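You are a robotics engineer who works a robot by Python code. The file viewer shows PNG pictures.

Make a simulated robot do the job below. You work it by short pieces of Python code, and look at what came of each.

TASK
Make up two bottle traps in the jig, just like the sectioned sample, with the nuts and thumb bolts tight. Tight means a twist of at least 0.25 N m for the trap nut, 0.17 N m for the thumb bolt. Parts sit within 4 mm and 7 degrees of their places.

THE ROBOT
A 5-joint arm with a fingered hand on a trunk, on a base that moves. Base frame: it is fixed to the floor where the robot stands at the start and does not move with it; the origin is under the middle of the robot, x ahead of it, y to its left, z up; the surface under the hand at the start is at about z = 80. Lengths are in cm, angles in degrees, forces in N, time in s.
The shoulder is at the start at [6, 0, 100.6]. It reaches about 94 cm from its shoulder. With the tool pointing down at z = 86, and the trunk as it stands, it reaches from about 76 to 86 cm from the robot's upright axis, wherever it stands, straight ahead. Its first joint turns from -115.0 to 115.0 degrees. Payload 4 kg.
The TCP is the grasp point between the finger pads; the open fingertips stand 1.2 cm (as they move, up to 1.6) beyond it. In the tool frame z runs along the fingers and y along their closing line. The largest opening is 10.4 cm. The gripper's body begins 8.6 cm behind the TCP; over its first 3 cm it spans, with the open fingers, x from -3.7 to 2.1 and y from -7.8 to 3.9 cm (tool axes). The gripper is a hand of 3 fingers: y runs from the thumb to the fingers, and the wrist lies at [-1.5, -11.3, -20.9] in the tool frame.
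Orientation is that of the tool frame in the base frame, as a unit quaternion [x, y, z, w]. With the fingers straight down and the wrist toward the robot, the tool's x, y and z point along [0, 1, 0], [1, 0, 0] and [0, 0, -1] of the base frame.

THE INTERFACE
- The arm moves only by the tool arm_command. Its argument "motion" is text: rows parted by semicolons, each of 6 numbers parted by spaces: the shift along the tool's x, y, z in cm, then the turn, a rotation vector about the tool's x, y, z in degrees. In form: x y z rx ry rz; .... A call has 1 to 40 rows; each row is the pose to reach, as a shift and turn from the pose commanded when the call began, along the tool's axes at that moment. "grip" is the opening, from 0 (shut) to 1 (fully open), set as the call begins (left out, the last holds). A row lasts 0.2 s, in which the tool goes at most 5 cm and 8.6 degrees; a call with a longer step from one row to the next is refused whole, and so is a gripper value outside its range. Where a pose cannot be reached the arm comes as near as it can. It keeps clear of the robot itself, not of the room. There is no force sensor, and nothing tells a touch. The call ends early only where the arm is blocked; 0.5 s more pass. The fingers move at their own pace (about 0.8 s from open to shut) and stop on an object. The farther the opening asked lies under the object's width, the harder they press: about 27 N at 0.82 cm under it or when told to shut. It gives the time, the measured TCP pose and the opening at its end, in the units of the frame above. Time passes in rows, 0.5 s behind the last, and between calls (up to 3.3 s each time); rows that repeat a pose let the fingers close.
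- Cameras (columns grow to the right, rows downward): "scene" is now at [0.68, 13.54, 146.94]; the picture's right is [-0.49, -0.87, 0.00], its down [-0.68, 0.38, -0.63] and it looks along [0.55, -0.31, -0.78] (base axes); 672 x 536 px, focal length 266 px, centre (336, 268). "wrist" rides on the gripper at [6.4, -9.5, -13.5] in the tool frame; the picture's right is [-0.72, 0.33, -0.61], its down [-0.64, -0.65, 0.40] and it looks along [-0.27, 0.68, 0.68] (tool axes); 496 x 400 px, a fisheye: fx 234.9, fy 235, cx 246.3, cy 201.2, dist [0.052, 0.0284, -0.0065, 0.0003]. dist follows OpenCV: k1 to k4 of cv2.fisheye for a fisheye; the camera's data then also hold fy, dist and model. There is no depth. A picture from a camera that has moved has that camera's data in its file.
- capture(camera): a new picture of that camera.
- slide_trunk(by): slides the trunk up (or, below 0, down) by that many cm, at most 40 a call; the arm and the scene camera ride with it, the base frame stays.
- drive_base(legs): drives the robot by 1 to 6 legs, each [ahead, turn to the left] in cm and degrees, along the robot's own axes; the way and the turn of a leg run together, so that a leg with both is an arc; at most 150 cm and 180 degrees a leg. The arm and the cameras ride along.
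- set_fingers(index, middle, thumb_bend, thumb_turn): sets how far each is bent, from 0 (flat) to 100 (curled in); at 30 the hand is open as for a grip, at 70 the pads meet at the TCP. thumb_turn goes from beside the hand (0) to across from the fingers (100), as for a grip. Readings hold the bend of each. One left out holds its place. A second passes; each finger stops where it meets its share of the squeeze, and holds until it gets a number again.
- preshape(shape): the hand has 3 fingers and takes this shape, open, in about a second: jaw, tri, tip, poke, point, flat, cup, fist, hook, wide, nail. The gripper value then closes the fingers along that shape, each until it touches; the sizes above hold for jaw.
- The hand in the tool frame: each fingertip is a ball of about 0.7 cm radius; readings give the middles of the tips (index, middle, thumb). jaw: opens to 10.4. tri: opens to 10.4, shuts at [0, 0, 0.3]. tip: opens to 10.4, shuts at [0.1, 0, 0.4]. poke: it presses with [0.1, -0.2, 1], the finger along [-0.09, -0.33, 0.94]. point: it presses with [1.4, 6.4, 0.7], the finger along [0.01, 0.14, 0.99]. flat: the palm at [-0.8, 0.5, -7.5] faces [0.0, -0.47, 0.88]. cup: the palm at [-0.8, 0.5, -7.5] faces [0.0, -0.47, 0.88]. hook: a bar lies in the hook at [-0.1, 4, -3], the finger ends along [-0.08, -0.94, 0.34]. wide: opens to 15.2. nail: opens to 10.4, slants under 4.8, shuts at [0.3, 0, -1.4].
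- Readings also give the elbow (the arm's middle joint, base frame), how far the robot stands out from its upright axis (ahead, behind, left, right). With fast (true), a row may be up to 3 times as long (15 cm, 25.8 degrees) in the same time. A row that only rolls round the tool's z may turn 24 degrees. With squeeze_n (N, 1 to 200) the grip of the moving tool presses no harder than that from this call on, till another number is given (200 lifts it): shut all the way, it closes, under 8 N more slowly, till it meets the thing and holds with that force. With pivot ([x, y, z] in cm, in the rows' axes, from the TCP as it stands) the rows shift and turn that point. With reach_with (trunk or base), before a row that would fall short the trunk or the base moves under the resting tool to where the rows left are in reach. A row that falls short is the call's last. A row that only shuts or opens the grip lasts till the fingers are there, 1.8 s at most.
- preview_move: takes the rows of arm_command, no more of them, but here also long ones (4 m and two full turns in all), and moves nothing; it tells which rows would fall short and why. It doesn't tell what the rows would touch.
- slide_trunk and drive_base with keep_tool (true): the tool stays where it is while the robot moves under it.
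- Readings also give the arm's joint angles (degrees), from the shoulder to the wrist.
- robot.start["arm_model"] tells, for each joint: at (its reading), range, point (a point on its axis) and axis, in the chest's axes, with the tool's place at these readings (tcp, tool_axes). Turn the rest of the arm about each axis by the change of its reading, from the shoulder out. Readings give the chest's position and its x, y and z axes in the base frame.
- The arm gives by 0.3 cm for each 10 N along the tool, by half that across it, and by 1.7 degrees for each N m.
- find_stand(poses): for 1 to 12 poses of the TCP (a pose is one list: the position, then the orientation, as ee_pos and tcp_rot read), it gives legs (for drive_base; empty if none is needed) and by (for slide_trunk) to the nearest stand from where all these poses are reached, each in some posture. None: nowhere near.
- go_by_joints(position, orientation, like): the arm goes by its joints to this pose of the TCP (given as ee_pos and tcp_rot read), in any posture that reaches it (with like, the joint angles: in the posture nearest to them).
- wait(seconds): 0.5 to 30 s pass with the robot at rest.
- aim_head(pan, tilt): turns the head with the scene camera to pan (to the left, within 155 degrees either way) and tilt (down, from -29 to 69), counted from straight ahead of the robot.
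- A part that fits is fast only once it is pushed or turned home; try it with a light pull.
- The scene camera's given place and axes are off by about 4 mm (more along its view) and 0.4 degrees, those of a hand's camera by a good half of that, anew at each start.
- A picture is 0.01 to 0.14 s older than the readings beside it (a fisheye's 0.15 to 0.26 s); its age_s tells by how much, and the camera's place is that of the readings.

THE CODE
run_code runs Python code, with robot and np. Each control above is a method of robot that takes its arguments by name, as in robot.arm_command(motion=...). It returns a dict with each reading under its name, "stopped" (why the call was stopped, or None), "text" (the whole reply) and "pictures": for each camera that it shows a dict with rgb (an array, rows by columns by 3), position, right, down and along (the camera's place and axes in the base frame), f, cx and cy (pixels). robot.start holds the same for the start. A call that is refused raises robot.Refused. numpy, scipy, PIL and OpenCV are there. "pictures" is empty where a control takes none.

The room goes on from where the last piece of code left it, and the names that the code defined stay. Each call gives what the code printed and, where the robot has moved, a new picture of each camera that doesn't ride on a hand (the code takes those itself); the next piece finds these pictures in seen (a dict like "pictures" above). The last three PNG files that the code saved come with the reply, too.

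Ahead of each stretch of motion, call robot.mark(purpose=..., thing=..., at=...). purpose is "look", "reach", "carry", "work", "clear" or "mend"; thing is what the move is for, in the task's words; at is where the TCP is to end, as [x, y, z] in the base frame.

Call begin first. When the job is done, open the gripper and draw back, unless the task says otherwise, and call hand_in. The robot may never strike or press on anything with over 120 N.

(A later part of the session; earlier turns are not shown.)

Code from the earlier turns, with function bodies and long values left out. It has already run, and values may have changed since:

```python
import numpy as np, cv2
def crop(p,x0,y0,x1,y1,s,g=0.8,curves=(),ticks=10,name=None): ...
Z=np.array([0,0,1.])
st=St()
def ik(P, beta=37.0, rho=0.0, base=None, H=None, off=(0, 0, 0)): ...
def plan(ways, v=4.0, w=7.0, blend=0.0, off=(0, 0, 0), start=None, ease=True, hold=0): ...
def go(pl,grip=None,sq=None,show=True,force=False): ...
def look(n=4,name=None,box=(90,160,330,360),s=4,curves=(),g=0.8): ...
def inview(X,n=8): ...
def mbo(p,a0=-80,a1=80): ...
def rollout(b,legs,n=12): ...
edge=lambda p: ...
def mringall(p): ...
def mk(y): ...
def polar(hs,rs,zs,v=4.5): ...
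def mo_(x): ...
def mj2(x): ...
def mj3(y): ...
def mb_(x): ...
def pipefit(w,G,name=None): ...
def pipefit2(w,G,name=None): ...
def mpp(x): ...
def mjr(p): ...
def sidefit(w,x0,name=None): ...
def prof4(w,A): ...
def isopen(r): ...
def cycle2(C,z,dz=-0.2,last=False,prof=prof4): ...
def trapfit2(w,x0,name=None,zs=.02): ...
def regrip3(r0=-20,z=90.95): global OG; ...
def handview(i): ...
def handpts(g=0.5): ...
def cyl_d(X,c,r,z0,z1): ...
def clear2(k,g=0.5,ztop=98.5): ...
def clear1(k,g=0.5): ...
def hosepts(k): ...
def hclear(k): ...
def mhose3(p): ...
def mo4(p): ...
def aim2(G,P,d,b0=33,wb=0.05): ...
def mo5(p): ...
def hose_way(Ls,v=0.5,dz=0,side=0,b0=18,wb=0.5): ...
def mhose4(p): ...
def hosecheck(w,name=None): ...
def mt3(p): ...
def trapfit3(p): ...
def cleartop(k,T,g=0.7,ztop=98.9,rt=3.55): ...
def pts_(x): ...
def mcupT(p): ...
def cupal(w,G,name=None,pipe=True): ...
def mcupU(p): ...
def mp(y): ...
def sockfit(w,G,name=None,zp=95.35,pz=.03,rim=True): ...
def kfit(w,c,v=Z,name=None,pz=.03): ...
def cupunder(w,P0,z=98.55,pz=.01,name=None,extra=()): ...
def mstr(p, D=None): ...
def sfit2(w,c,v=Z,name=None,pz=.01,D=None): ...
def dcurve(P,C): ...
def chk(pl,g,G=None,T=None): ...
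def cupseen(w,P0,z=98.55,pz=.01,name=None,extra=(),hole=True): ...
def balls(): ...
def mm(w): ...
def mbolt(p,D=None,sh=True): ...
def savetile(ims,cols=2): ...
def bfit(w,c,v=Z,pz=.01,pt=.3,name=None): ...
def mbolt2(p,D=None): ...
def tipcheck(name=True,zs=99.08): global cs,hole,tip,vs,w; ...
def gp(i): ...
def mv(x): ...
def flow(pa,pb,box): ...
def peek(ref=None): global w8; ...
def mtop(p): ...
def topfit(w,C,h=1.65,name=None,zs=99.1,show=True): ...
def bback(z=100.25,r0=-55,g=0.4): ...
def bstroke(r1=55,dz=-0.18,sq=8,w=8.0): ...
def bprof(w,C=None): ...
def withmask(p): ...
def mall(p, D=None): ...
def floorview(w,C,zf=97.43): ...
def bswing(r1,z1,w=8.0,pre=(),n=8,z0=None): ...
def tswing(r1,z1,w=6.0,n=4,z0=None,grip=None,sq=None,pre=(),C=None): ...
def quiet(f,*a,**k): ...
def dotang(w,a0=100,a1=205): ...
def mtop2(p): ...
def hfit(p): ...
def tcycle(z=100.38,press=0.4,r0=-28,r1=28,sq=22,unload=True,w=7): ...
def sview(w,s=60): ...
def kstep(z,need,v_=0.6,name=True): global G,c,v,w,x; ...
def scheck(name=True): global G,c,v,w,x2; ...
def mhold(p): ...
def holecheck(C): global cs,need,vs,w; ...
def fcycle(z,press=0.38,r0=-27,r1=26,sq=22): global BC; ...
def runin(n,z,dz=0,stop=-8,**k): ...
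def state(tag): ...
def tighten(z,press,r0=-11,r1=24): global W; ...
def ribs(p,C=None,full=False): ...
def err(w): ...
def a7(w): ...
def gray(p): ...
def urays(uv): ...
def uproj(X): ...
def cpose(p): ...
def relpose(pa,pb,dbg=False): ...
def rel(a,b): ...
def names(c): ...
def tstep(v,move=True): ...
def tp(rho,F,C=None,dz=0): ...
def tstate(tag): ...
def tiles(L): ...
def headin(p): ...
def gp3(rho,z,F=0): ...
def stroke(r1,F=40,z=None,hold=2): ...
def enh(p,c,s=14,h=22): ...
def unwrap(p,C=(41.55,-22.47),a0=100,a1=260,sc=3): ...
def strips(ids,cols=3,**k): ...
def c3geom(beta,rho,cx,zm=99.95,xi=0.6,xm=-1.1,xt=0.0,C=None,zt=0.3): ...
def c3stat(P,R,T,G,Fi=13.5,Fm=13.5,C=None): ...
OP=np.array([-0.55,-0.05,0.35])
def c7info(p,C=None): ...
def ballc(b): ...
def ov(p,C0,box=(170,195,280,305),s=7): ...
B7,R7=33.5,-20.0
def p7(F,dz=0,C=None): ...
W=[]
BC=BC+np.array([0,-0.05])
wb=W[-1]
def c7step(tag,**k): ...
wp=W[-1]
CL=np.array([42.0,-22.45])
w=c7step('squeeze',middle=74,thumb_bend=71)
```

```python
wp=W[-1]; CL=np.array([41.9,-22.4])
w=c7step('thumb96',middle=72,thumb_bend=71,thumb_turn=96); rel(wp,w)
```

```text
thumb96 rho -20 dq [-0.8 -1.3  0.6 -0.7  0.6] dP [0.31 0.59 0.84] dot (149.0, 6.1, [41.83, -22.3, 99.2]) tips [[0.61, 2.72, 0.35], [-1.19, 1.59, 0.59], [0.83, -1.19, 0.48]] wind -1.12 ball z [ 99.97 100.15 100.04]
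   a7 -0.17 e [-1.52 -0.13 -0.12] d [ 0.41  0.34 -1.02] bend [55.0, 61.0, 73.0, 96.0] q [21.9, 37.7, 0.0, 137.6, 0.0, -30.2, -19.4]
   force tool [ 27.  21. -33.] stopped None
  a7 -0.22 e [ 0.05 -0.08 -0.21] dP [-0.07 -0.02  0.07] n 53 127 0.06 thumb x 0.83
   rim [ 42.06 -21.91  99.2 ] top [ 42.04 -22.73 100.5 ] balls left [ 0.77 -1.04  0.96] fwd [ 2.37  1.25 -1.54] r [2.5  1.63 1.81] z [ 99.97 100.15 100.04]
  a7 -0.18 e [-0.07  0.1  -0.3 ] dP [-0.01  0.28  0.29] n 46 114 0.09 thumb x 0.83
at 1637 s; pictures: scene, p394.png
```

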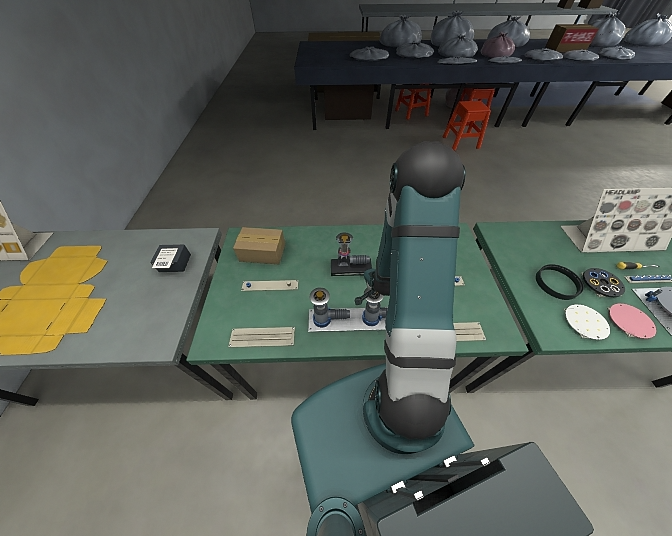

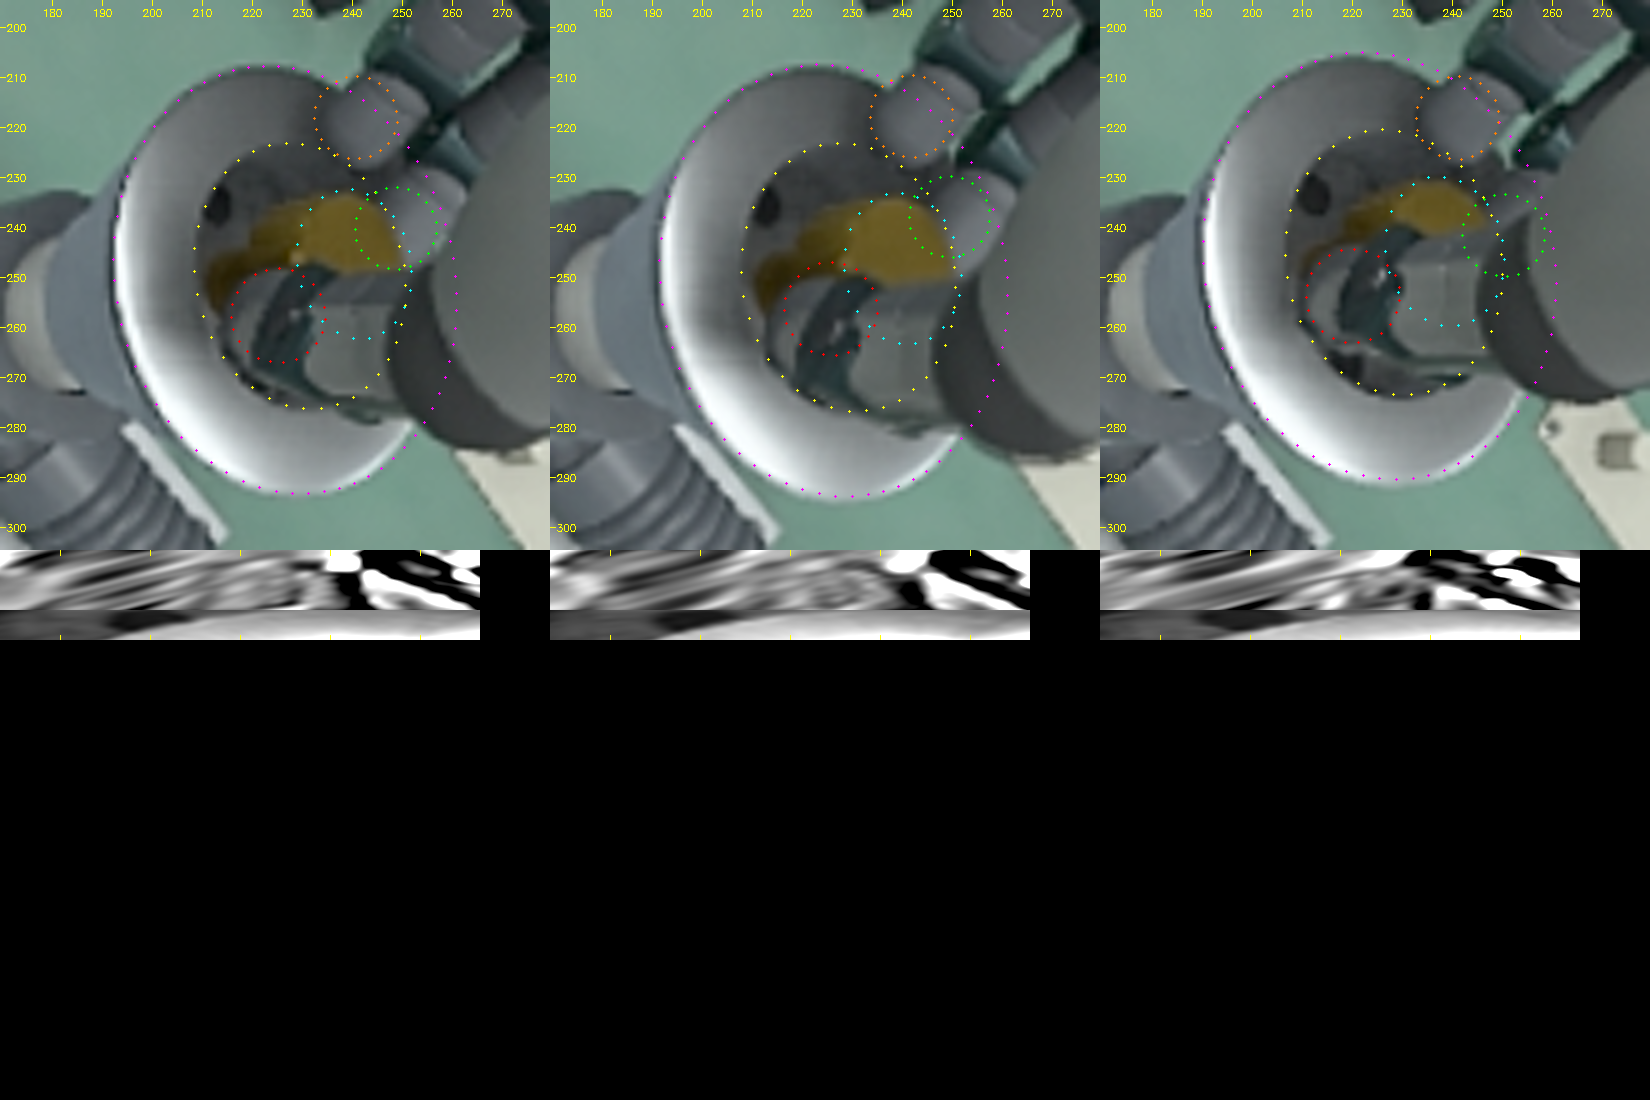

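```python
robot.mark(purpose='clear',thing='thumb bolt of the right trap',at=[41.6,-22.0,102.5])
wp=W[-1]
st.r=robot.set_fingers(middle=57,thumb_bend=62); w=tstate('released'); rel(w,wp); c7info(w,CL)
go(plan([(*p7(0,0.15),0.4),(*p7(0,1.3),0.6)],off=OP,w=4,v=1,hold=1),show=False); w=tstate('up'); c7info(w)
savetile([ov(W[-2],CL,s=5),ov(W[-1],BC,s=5),crop(w,100,180,300,380,2.75,g=0.8),unwrap(W[0],C=BC),unwrap(W[-2],C=CL),unwrap(w,C=BC)],3)
```

```text
released rho -20 dq [-0.6 -1.2  0.8 -1.5  0.8] dP [0.25 0.37 0.93] dot (151.0, 10.4, [41.34, -22.56, 99.2]) tips [[0.77, 3.01, 0.42], [-1.29, 1.76, 0.83], [0.55, -2.74, 0.48]] wind -0.81 ball z [ 99.92  99.98 100.21]
   a7 0.32 e [-1.89 -0.07  0.45] d [ 0.21  0.36 -1.03] bend [52.0, 59.0, 61.0, 97.0] q [22.1, 37.8, 0.0, 137.8, 0.0, -31.0, -19.2]
   force tool [ 13.  18. -34.] stopped None
  a7 -0.30 e [ 0.26  0.03 -0.4 ] dP [0.01 0.13 0.05] n 46 99 0.06 thumb x 0.83
   rim [ 41.95 -22.21  99.2 ] top [ 42.3  -22.34 100.45] balls left [ 1.01 -1.09  0.78] fwd [ 2.81  1.56 -2.93] r [2.99 1.91 3.03] z [ 99.92  99.98 100.21]
up rho -20 dq [-0.1  0.1  0.1 -0.3  0.1] dP [-0.21  0.22 -0.  ] dot (141.0, 37.5, [41.49, -22.38, 99.2]) tips [[0.64, 2.9, 0.37], [-1.09, 2.48, 0.3], [0.48, -2.03, 0.42]] wind -0.71 ball z [101.37 101.8  101.78]
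   a7 -0.02 e [-0.06  0.06 -0.07] d [ 0.21 -0.12  0.01] bend [53.0, 56.0, 60.0, 98.0] q [22.0, 34.2, 0.0, 138.2, 0.0, -26.0, -19.9]
   force tool [ 15. -10.  -0.] stopped None
   rim [ 41.49 -22.38  99.2 ] top [ 41.44 -22.4  100.54] balls left [ 1.2  -0.49  1.03] fwd [ 2.91  2.53 -2.  ] r [3.15 2.57 2.25] z [101.37 101.8  101.78]
at 1645 s; pictures: scene, p395.png
```

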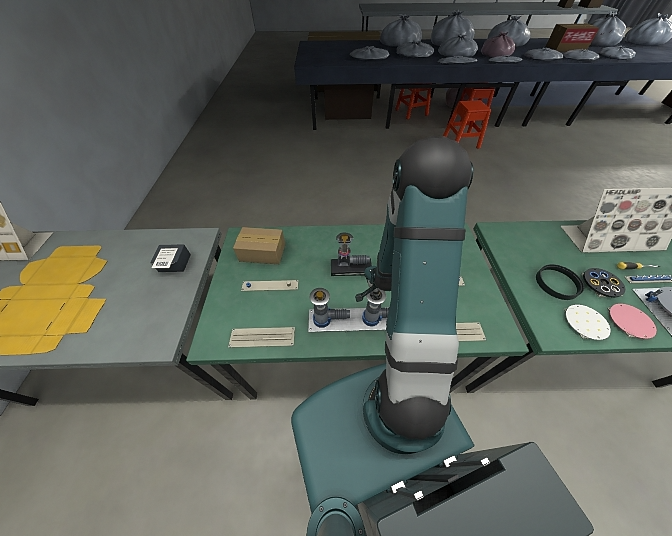

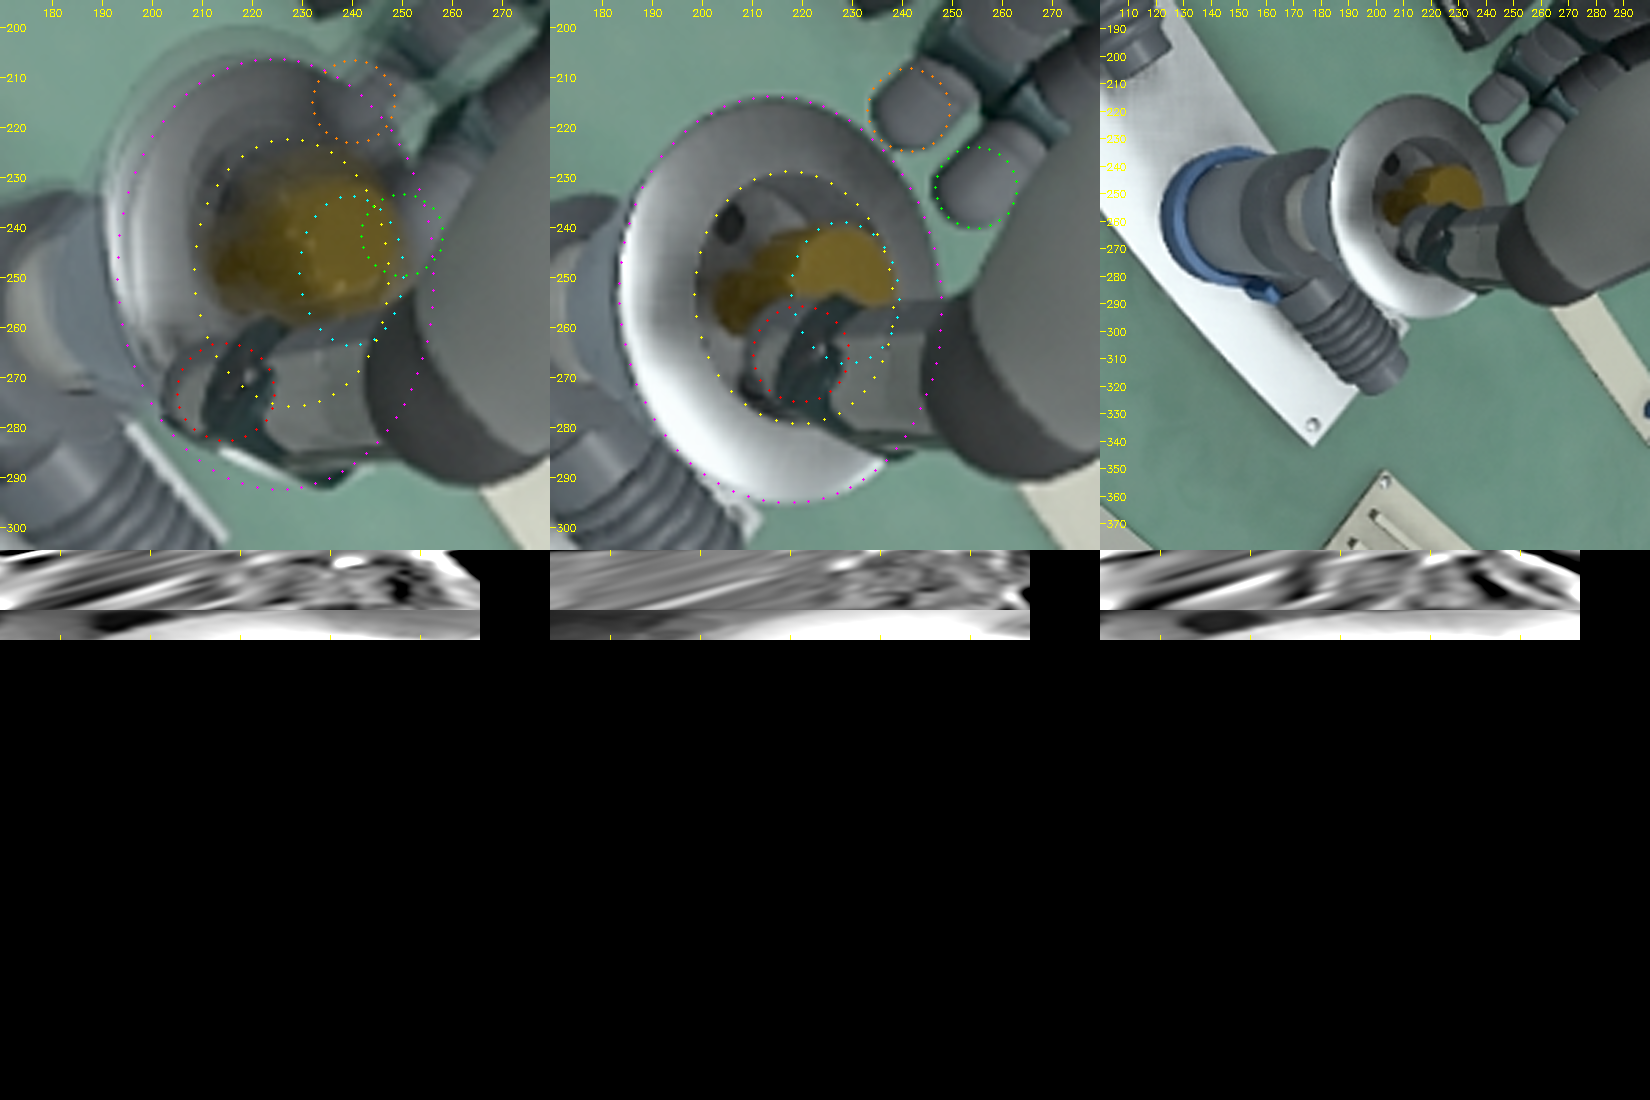

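```python
BC2=np.array([41.55,-22.45]); BC=np.array([44.52,-2.8])
robot.mark(purpose='reach',thing='thumb bolt of the left trap',at=[44.3,-2.3,101.4])
c=st.P+st.R@OP
pl=plan([(c[0],c[1]+0.5,103.0,B7,R7,1.2),(BC[0]-0.1,BC[1]-1.5,103.0,B7,R7,3.0),(*BC,102.2,B7,R7,0.9)],off=OP,w=6,v=3,blend=0.6)
print(len(pl),np.round([k['q'][2] for k in pl],0))
go(pl,show=False)
st.r=robot.set_fingers(index=53,middle=60,thumb_bend=60,thumb_turn=100)
W=[]; w=tstate('over'); cc,lf,fw=c7info(w)
savetile([ov(w,BC,s=5),crop(w,60,150,360,400,2.2,g=0.8)],2)
```

```text
11 [138. 139. 139. 139. 138. 137. 135. 134. 133. 132. 132.]
over rho -20 dq [-0.   0.3 -0.3 -0.  -0.1] dP [ 0.04  0.03 -0.05] dot (159.0, 26.0, [44.49, -2.71, 99.2]) tips [[0.64, 2.9, 0.37], [-1.12, 2.03, 0.38], [-0.03, -2.07, 0.31]] wind -0.21 ball z [101.59 101.99 102.21]
   a7 -0.12 e [ 0.06 -0.05 -0.11] d [0.01 0.1  0.1 ] bend [53.0, 60.0, 59.0, 100.0] q [-4.8, 35.7, 0.0, 131.9, 0.0, -21.1, -20.1]
   force tool [1. 5. 2.] stopped None
   rim [44.49 -2.71 99.2 ] top [ 44.35  -2.78 100.63] balls left [ 1.05 -0.68  0.41] fwd [ 2.99  2.15 -1.95] r [3.17 2.26 1.99] z [101.59 101.99 102.21]
at 1648 s; pictures: scene, p396.png
```

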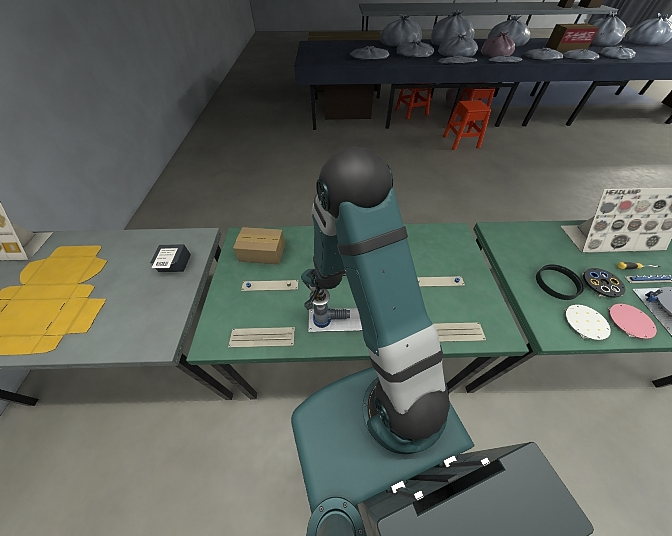

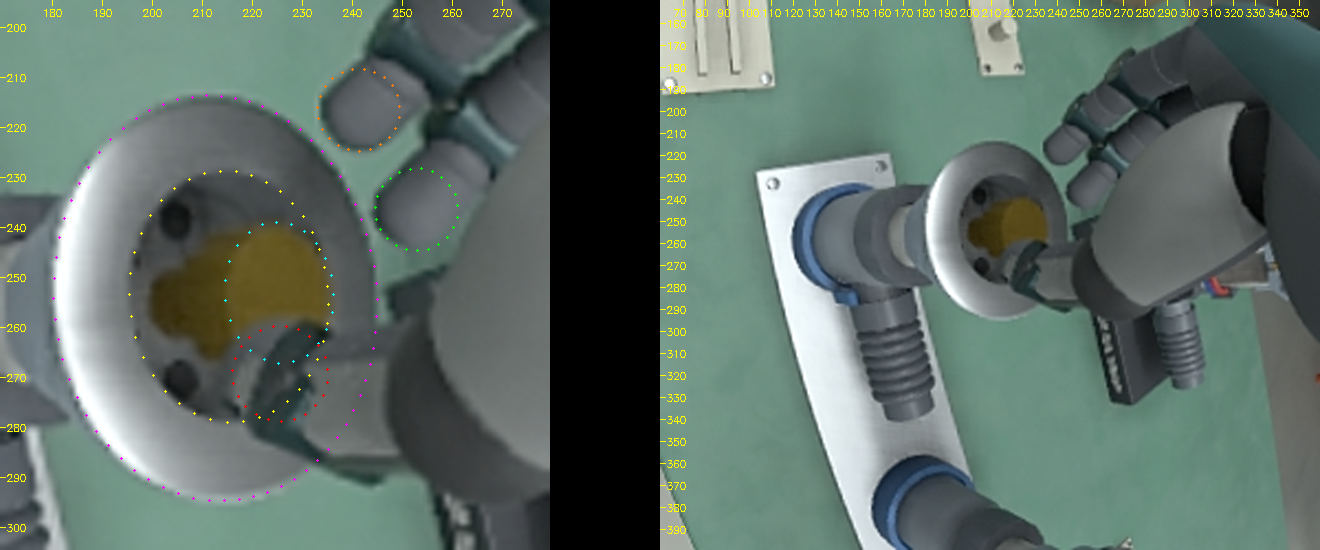

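```python
BC=np.array([44.3,-2.77]); CL=np.array([44.45,-2.73])
def p7(F,dz=0,C=None):
    C=BC if C is None else C
    R=ik(np.array([*C,100.4]),B7,R7,off=OP)['R']; zi=-(R@(np.array([0.56,2.9,0.37])-OP))[2]
    g=R@np.diag([.015,.015,.03])@R.T@np.array([0,0,F])+Z*0.004*F+np.array([0.002,0.014,0])*F
    return (*(np.array([*C,100.12+zi+dz])-g),B7,R7)
go(plan([(*p7(0,1.0),0.5),(*p7(0,0.25),0.4)],off=OP,w=3,v=1,hold=2),show=False); W=[]; w=tstate('hover'); c7info(w,CL)
savetile([ov(w,CL,s=5),unwrap(w,C=CL,a0=130,a1=290)],2)
```

```text
hover rho -20 dq [-0.1  0.  -0.   0.1  0.1] dP [-0.18  0.11 -0.07] dot (162.0, 25.7, [44.43, -2.75, 99.2]) tips [[0.64, 2.9, 0.37], [-1.12, 2.03, 0.38], [-0.03, -2.07, 0.31]] wind -0.21 ball z [100.34 100.73 100.96]
   a7 0.05 e [ 0.06  0.09 -0.  ] d [ 0.1  -0.05  0.  ] bend [53.0, 60.0, 59.0, 100.0] q [-5.0, 37.8, 0.0, 131.9, 0.0, -23.1, -19.9]
   force tool [10. -5.  1.] stopped None
   rim [44.45 -2.76 99.2 ] top [ 44.32  -2.77 100.58] balls left [ 1.33 -0.4   0.68] fwd [ 2.73  1.89 -2.2 ] r [3.04 1.93 2.31] z [100.34 100.73 100.96]
at 1650 s; pictures: scene, p397.png
```

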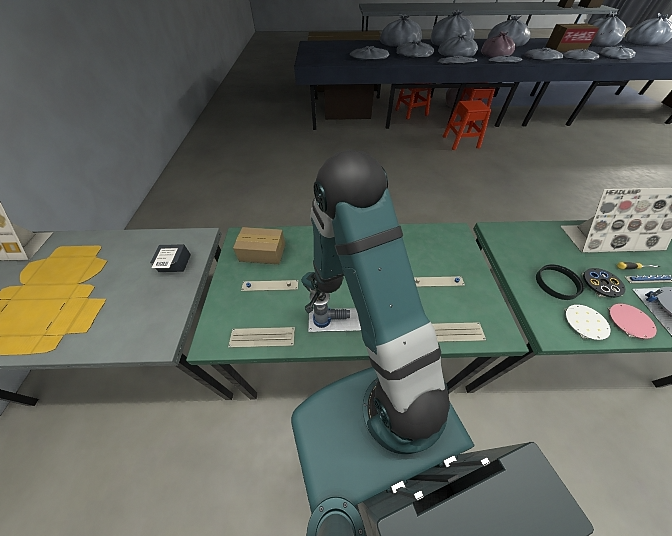

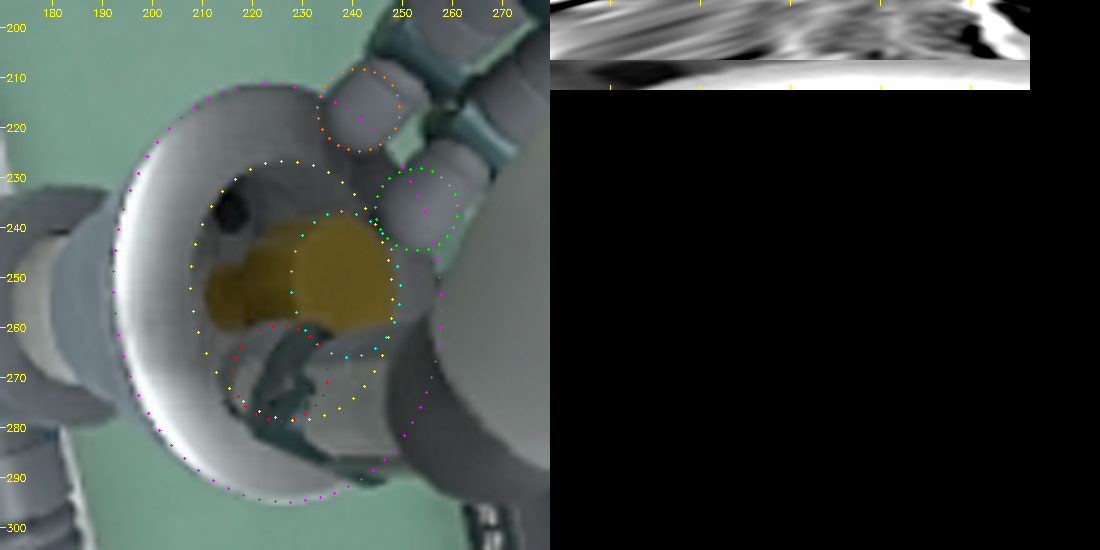

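```python
BC=BC+np.array([0.03,-0.05])
robot.mark(purpose='work',thing='thumb bolt of the left trap',at=[44.3,-2.2,100.5])
go(plan([(*p7(0,0.1),0.3),(*p7(34),0.3)],off=OP,w=4,v=1,hold=2),show=False); w=tstate('held'); rel(W[0],w)
for C0 in ((44.45,-2.75),(44.7,-2.4)): c7info(w,np.array(C0))
savetile([ov(w,(44.45,-2.75),s=5),ov(w,(44.7,-2.4),s=5),crop(w,100,200,300,400,2.75,g=0.8)],3)
```

```text
held rho -20 dq [-0.8 -1.1  0.5 -1.1  0.9] dP [0.13 0.79 1.07] dot (157.0, 31.5, [44.65, -2.67, 99.2]) tips [[0.41, 2.42, 0.37], [-1.11, 1.77, 0.23], [-0.03, -2.07, 0.31]] wind -0.32 ball z [100.12 100.58 100.51]
   a7 0.19 e [-1.79 -0.06  0.28] d [ 0.3   0.54 -1.11] bend [56.0, 63.0, 59.0, 100.0] q [-4.9, 39.2, 0.0, 131.9, 0.0, -26.4, -19.1]
   force tool [ 23.  32. -39.] stopped None
  a7 0.19 e [-1.93 -0.12  0.33] dP [0.18 0.63 0.83] n 5 89 0.09 thumb x -0.03
   rim [44.5  -2.66 99.52] top [ 44.5   -2.72 100.66] balls left [ 0.93 -0.54  0.51] fwd [ 2.52  1.89 -1.96] r [2.68 1.97 2.02] z [100.12 100.58 100.51]
   rim [44.79 -2.7  99.2 ] top [ 44.85  -2.59 100.46] balls left [ 1.11 -0.36  0.69] fwd [ 2.29  1.66 -2.19] r [2.54 1.7  2.29] z [100.12 100.58 100.51]
at 1653 s; pictures: scene, p398.png
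```

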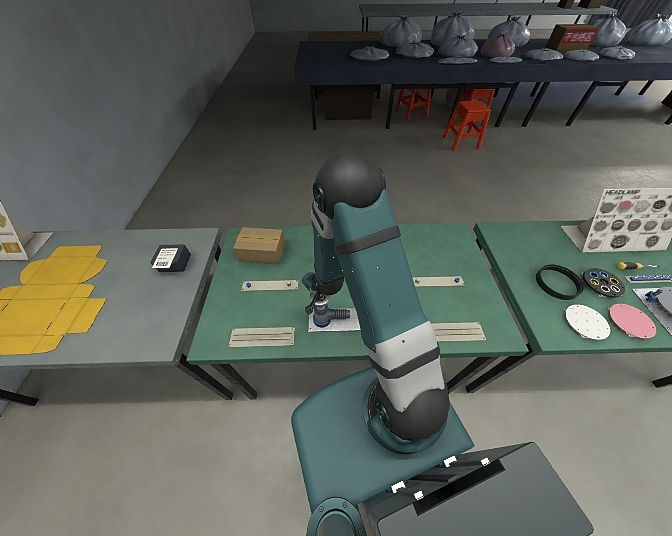

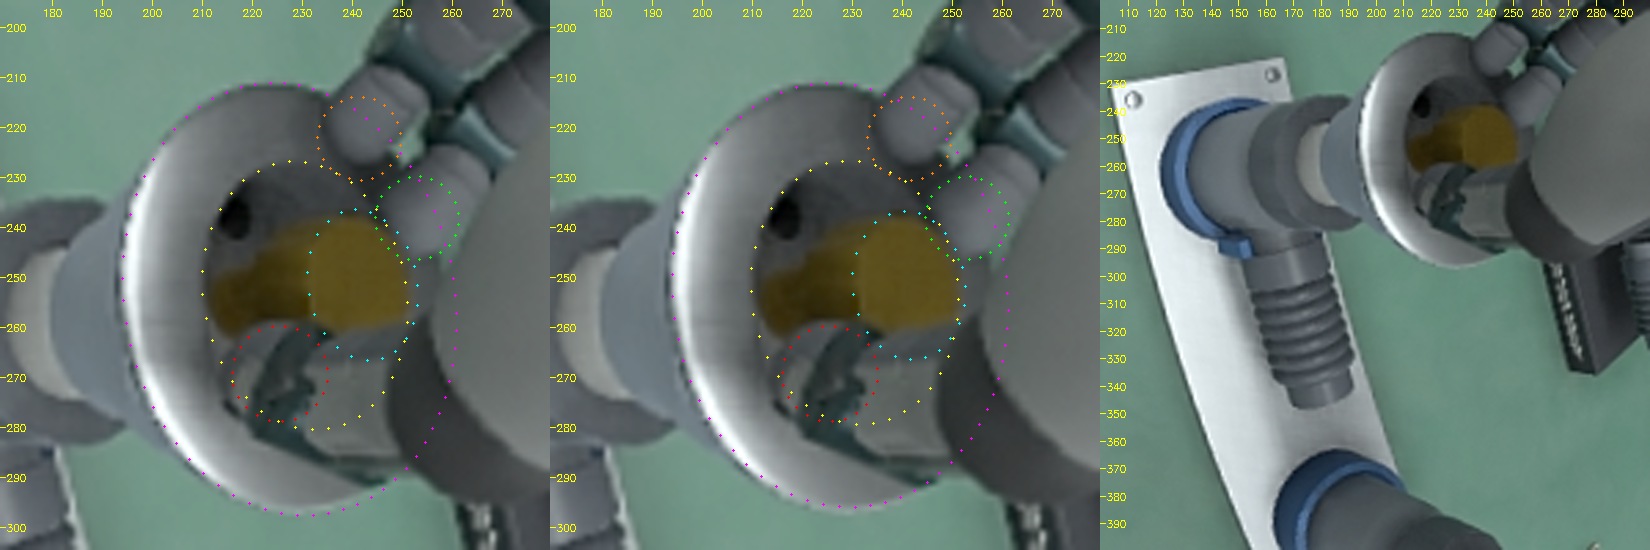

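```python
wb=W[-1]; CL=np.array([44.7,-2.6])
def c7step(tag,**k):
    st.r=robot.set_fingers(**k); w=tstate(tag); t=np.array(st.r['fingertips']); print('   t',st.r['t'],'offset %.2f'%(t[2,0]-t[1,0]),'dist %.2f'%np.hypot(*(t[2,:2]-t[1,:2])))
    try: rel(wb,w)
    except Exception as e: print(e)
    c7info(w,CL)
    savetile([ov(p,CL,s=5) for p in W[-3:]]+[unwrap(p,C=CL,a0=130,a1=290) for p in W[-3:]],3); return w
w=c7step('pinch',middle=72,thumb_bend=69,thumb_turn=99)
```

```text
pinch rho -20 dq [-0.7 -1.2  0.8 -1.2  0.8] dP [-0.03  0.68  1.02] dot (157.0, 27.6, [44.4, -2.52, 99.2]) tips [[0.35, 2.71, 0.48], [-1.29, 1.79, 0.69], [0.15, -1.27, 0.49]] wind -0.62 ball z [ 99.92 100.08 100.18]
   a7 0.21 e [-1.65 -0.08  0.32] d [ 0.27  0.33 -1.01] bend [53.0, 59.0, 72.0, 100.0] q [-4.8, 39.1, 0.0, 132.2, 0.0, -26.5, -19.2]
   force tool [ 22.  19. -36.] stopped None
   t 1653.9 offset 1.44 dist 3.38
  a7 0.10 e [0.22 0.07 0.07] dP [-0.02 -0.12  0.19] n 8 105 0.10 thumb x 0.15
   rim [44.4  -2.53 99.2 ] top [ 44.49  -2.61 100.43] balls left [ 0.62 -1.03  0.42] fwd [ 2.61  1.7  -1.36] r [2.68 1.99 1.43] z [ 99.92 100.08 100.18]
at 1655 s; pictures: scene, p399.png
```

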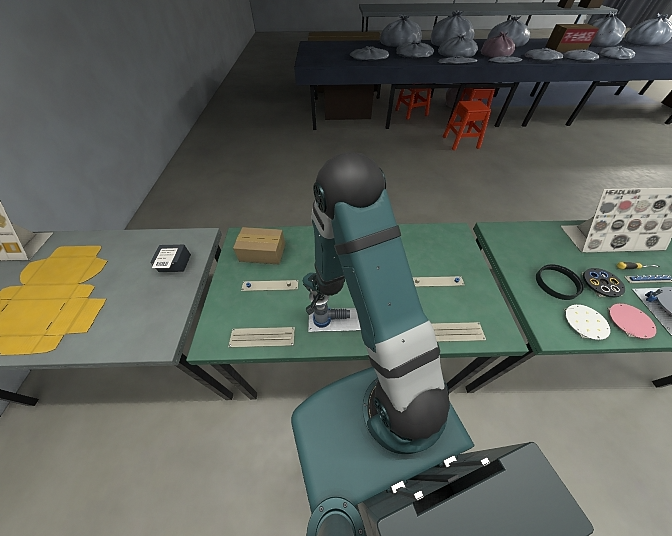

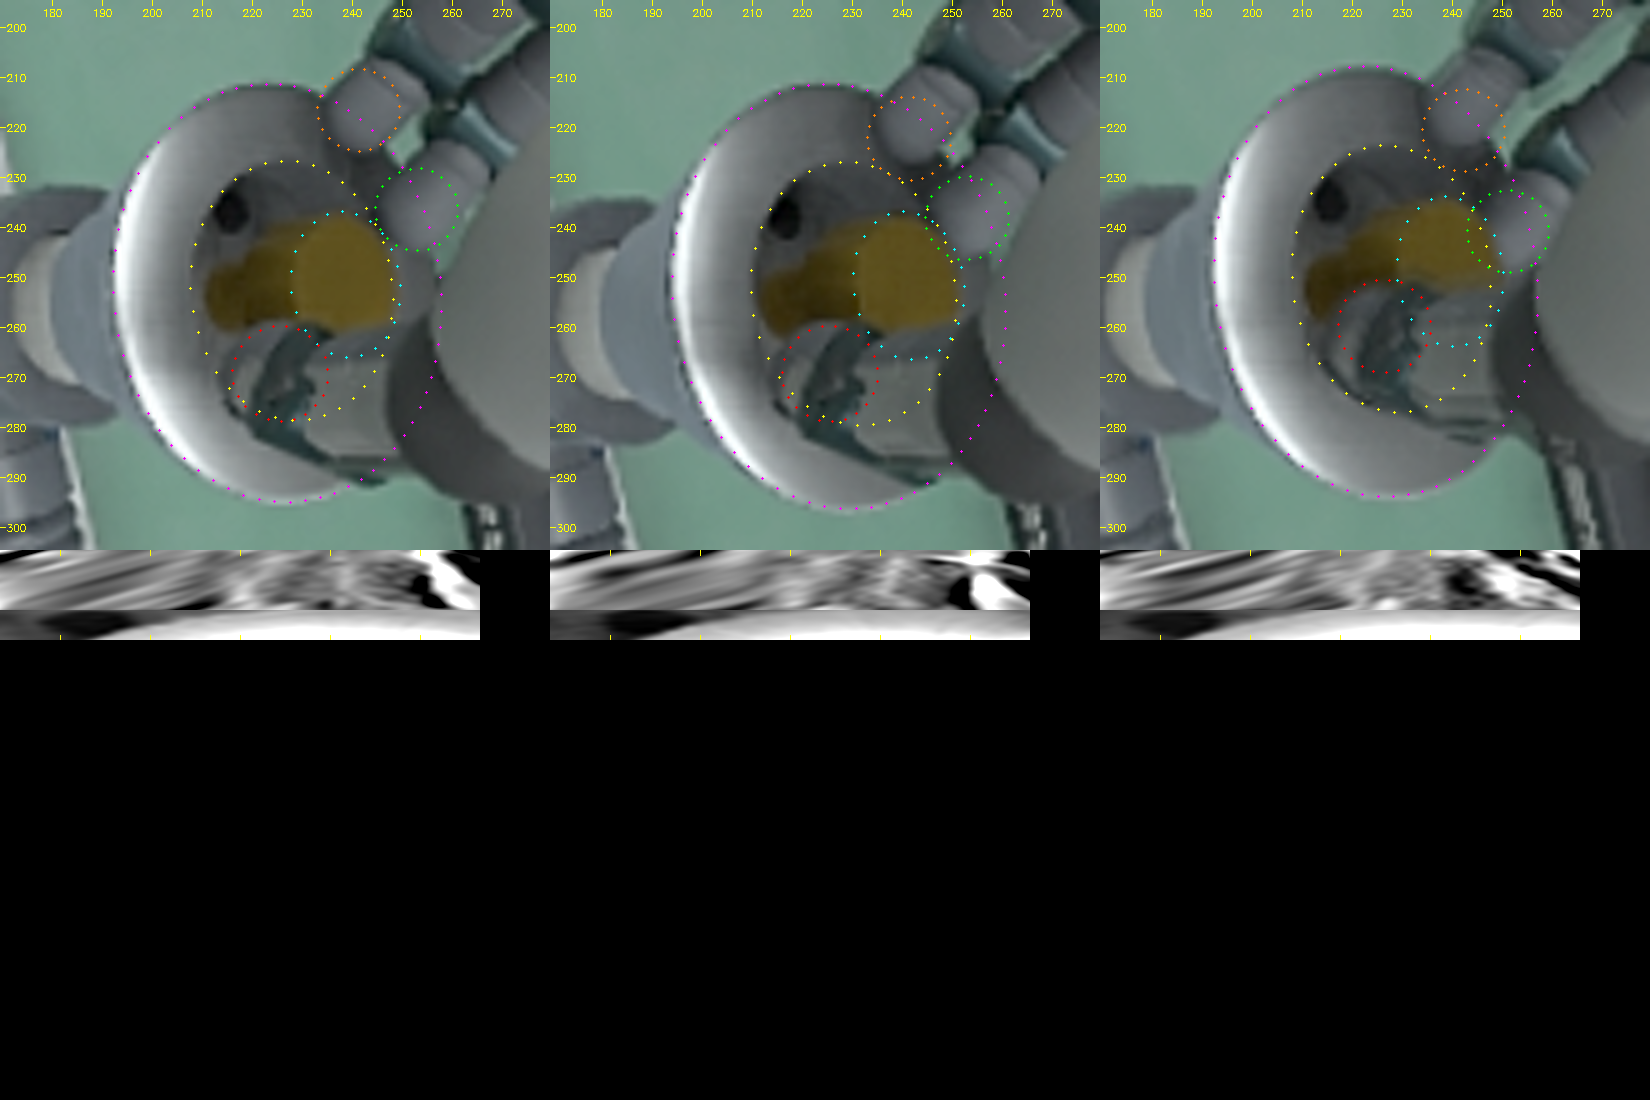

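```python
wp=W[-1]; CL=np.array([44.5,-2.55])
w=c7step('thumb96',middle=72,thumb_bend=71,thumb_turn=96)
```

```text
thumb96 rho -20 dq [-0.3 -1.1  0.2  0.8  0.3] dP [-0.17  0.3   0.69] dot (106.0, 15.6, [44.42, -2.49, 99.2]) tips [[0.52, 2.42, 0.32], [-1.23, 1.5, 0.55], [0.67, -1.19, 0.23]] wind -1.02 ball z [ 99.79  99.96 100.13]
   a7 0.02 e [-0.59  0.03  0.  ] d [ 0.2   0.13 -0.74] bend [58.0, 63.0, 66.0, 99.0] q [-4.4, 39.2, 0.0, 131.6, 0.0, -24.5, -19.7]
   force tool [ 14.   2. -25.] stopped None
   t 1655.9 offset 1.90 dist 3.29
  a7 -0.22 e [ 0.96 -0.03 -0.26] dP [-0.14 -0.41 -0.21] n 8 105 0.12 thumb x 0.67
   rim [44.72 -2.56 99.2 ] top [ 44.16  -2.26 100.88] balls left [ 0.9  -0.87  1.06] fwd [ 1.83  0.92 -1.77] r [2.04 1.26 2.06] z [ 99.79  99.96 100.13]
at 1657 s; pictures: scene, p400.png
```

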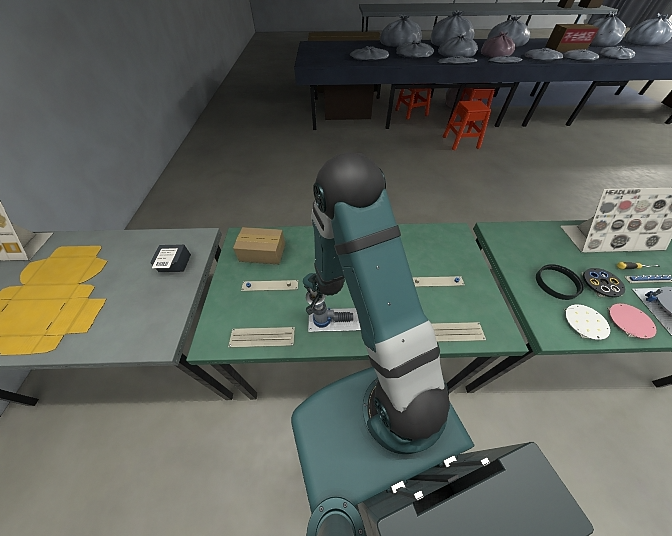

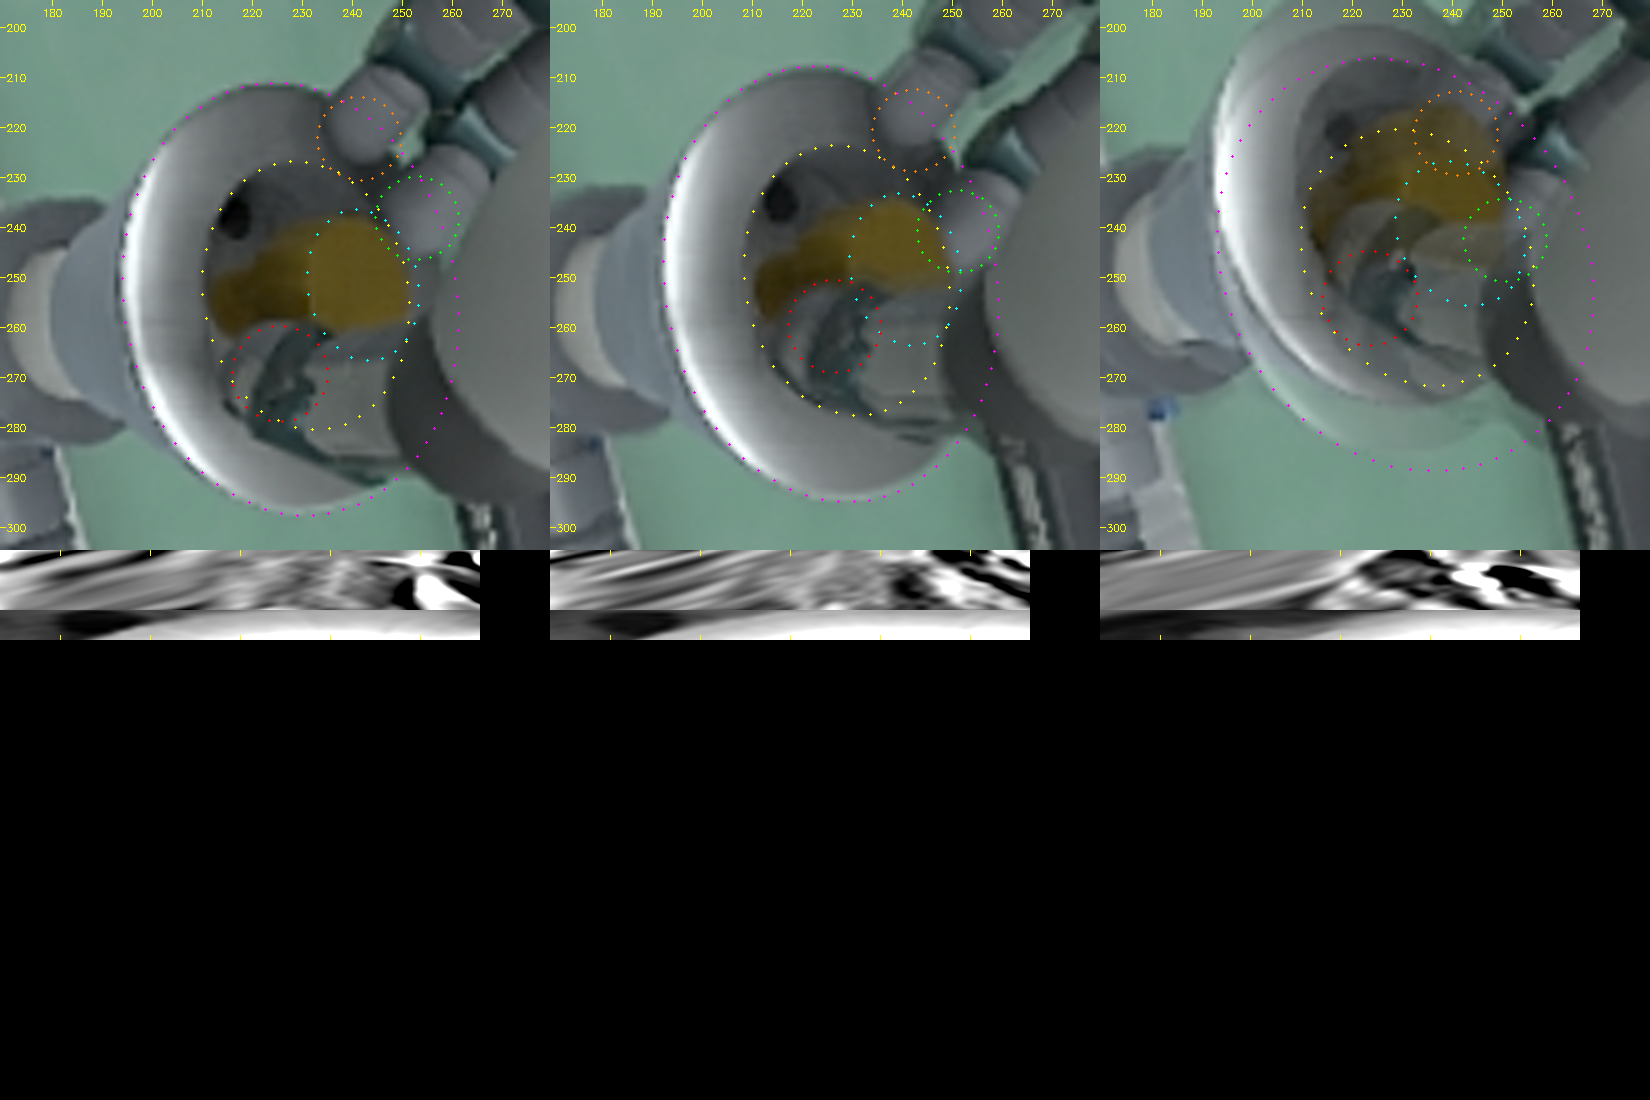

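```python
r=robot.capture(camera='wrist'); print(r['text'][:420] if 'text' in r else r.keys())
if 'fingertips' in r: st.r=r
w=quiet(look,1); W.append(w)
s=robot.capture(camera='scene')['pictures']['scene']
savetile([crop(W[1],90,170,320,400,2.6,g=0.8),crop(w,90,170,320,400,2.6,g=0.8),crop(s,290,270,390,350,6,g=0.8)],3)
```

```text
taken
at 1657 s; pictures: p401.png
```

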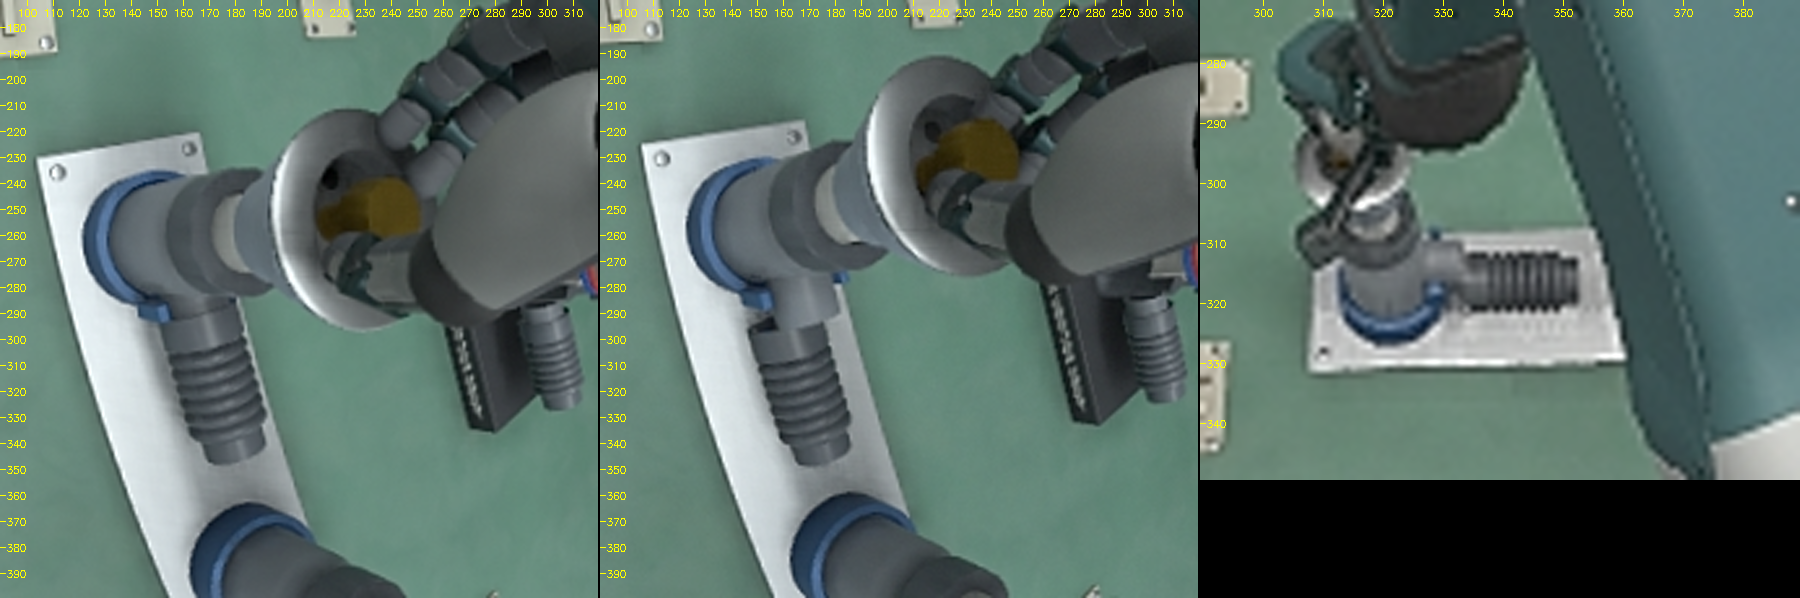

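```python
robot.mark(purpose='mend',thing='left trap',at=[44.3,-2.2,102.5])
st.r=robot.wait(seconds=0.5); w=tstate('now'); print(st.r['bend'],st.r['t'])
for C0 in ((45.3,-1.8),(45.6,-1.5)): c7info(w,np.array(C0))
savetile([ov(w,(45.4,-1.7),box=(170,180,290,300),s=6),crop(w,90,170,320,400,3.1,g=0.8)],2)
```

```text
now rho -20 dq [-0.5 -0.8  0.4  0.1  0.3] dP [-0.11  0.27  0.52] dot (109.0, 27.0, [44.35, -2.8, 99.2]) tips [[0.18, 2.98, 0.19], [-1.08, 1.31, 0.47], [0.74, -0.53, 0.1]] wind -1.19 ball z [ 99.73  99.83 100.  ]
   a7 -0.11 e [-0.51 -0.01 -0.13] d [ 0.25  0.08 -0.55] bend [53.0, 65.0, 76.0, 98.0] q [-4.6, 39.5, 0.0, 131.8, 0.0, -25.2, -19.7]
   force tool [ 15.   3. -19.] stopped None
[53.0, 65.0, 76.0, 98.0] 1657.2
   rim [45.01 -1.73 99.2 ] top [ 44.06  -1.42 101.61] balls left [ 0.03 -1.26  0.6 ] fwd [ 1.67  0.01 -1.83] r [1.67 1.26 1.92] z [ 99.73  99.83 100.  ]
   rim [45.57 -1.37 99.2 ] top [ 45.43  -1.37 100.69] balls left [ 0.01 -1.28  0.58] fwd [ 1.01 -0.66 -2.49] r [1.01 1.44 2.56] z [ 99.73  99.83 100.  ]
at 1657 s; pictures: scene, p402.png
```

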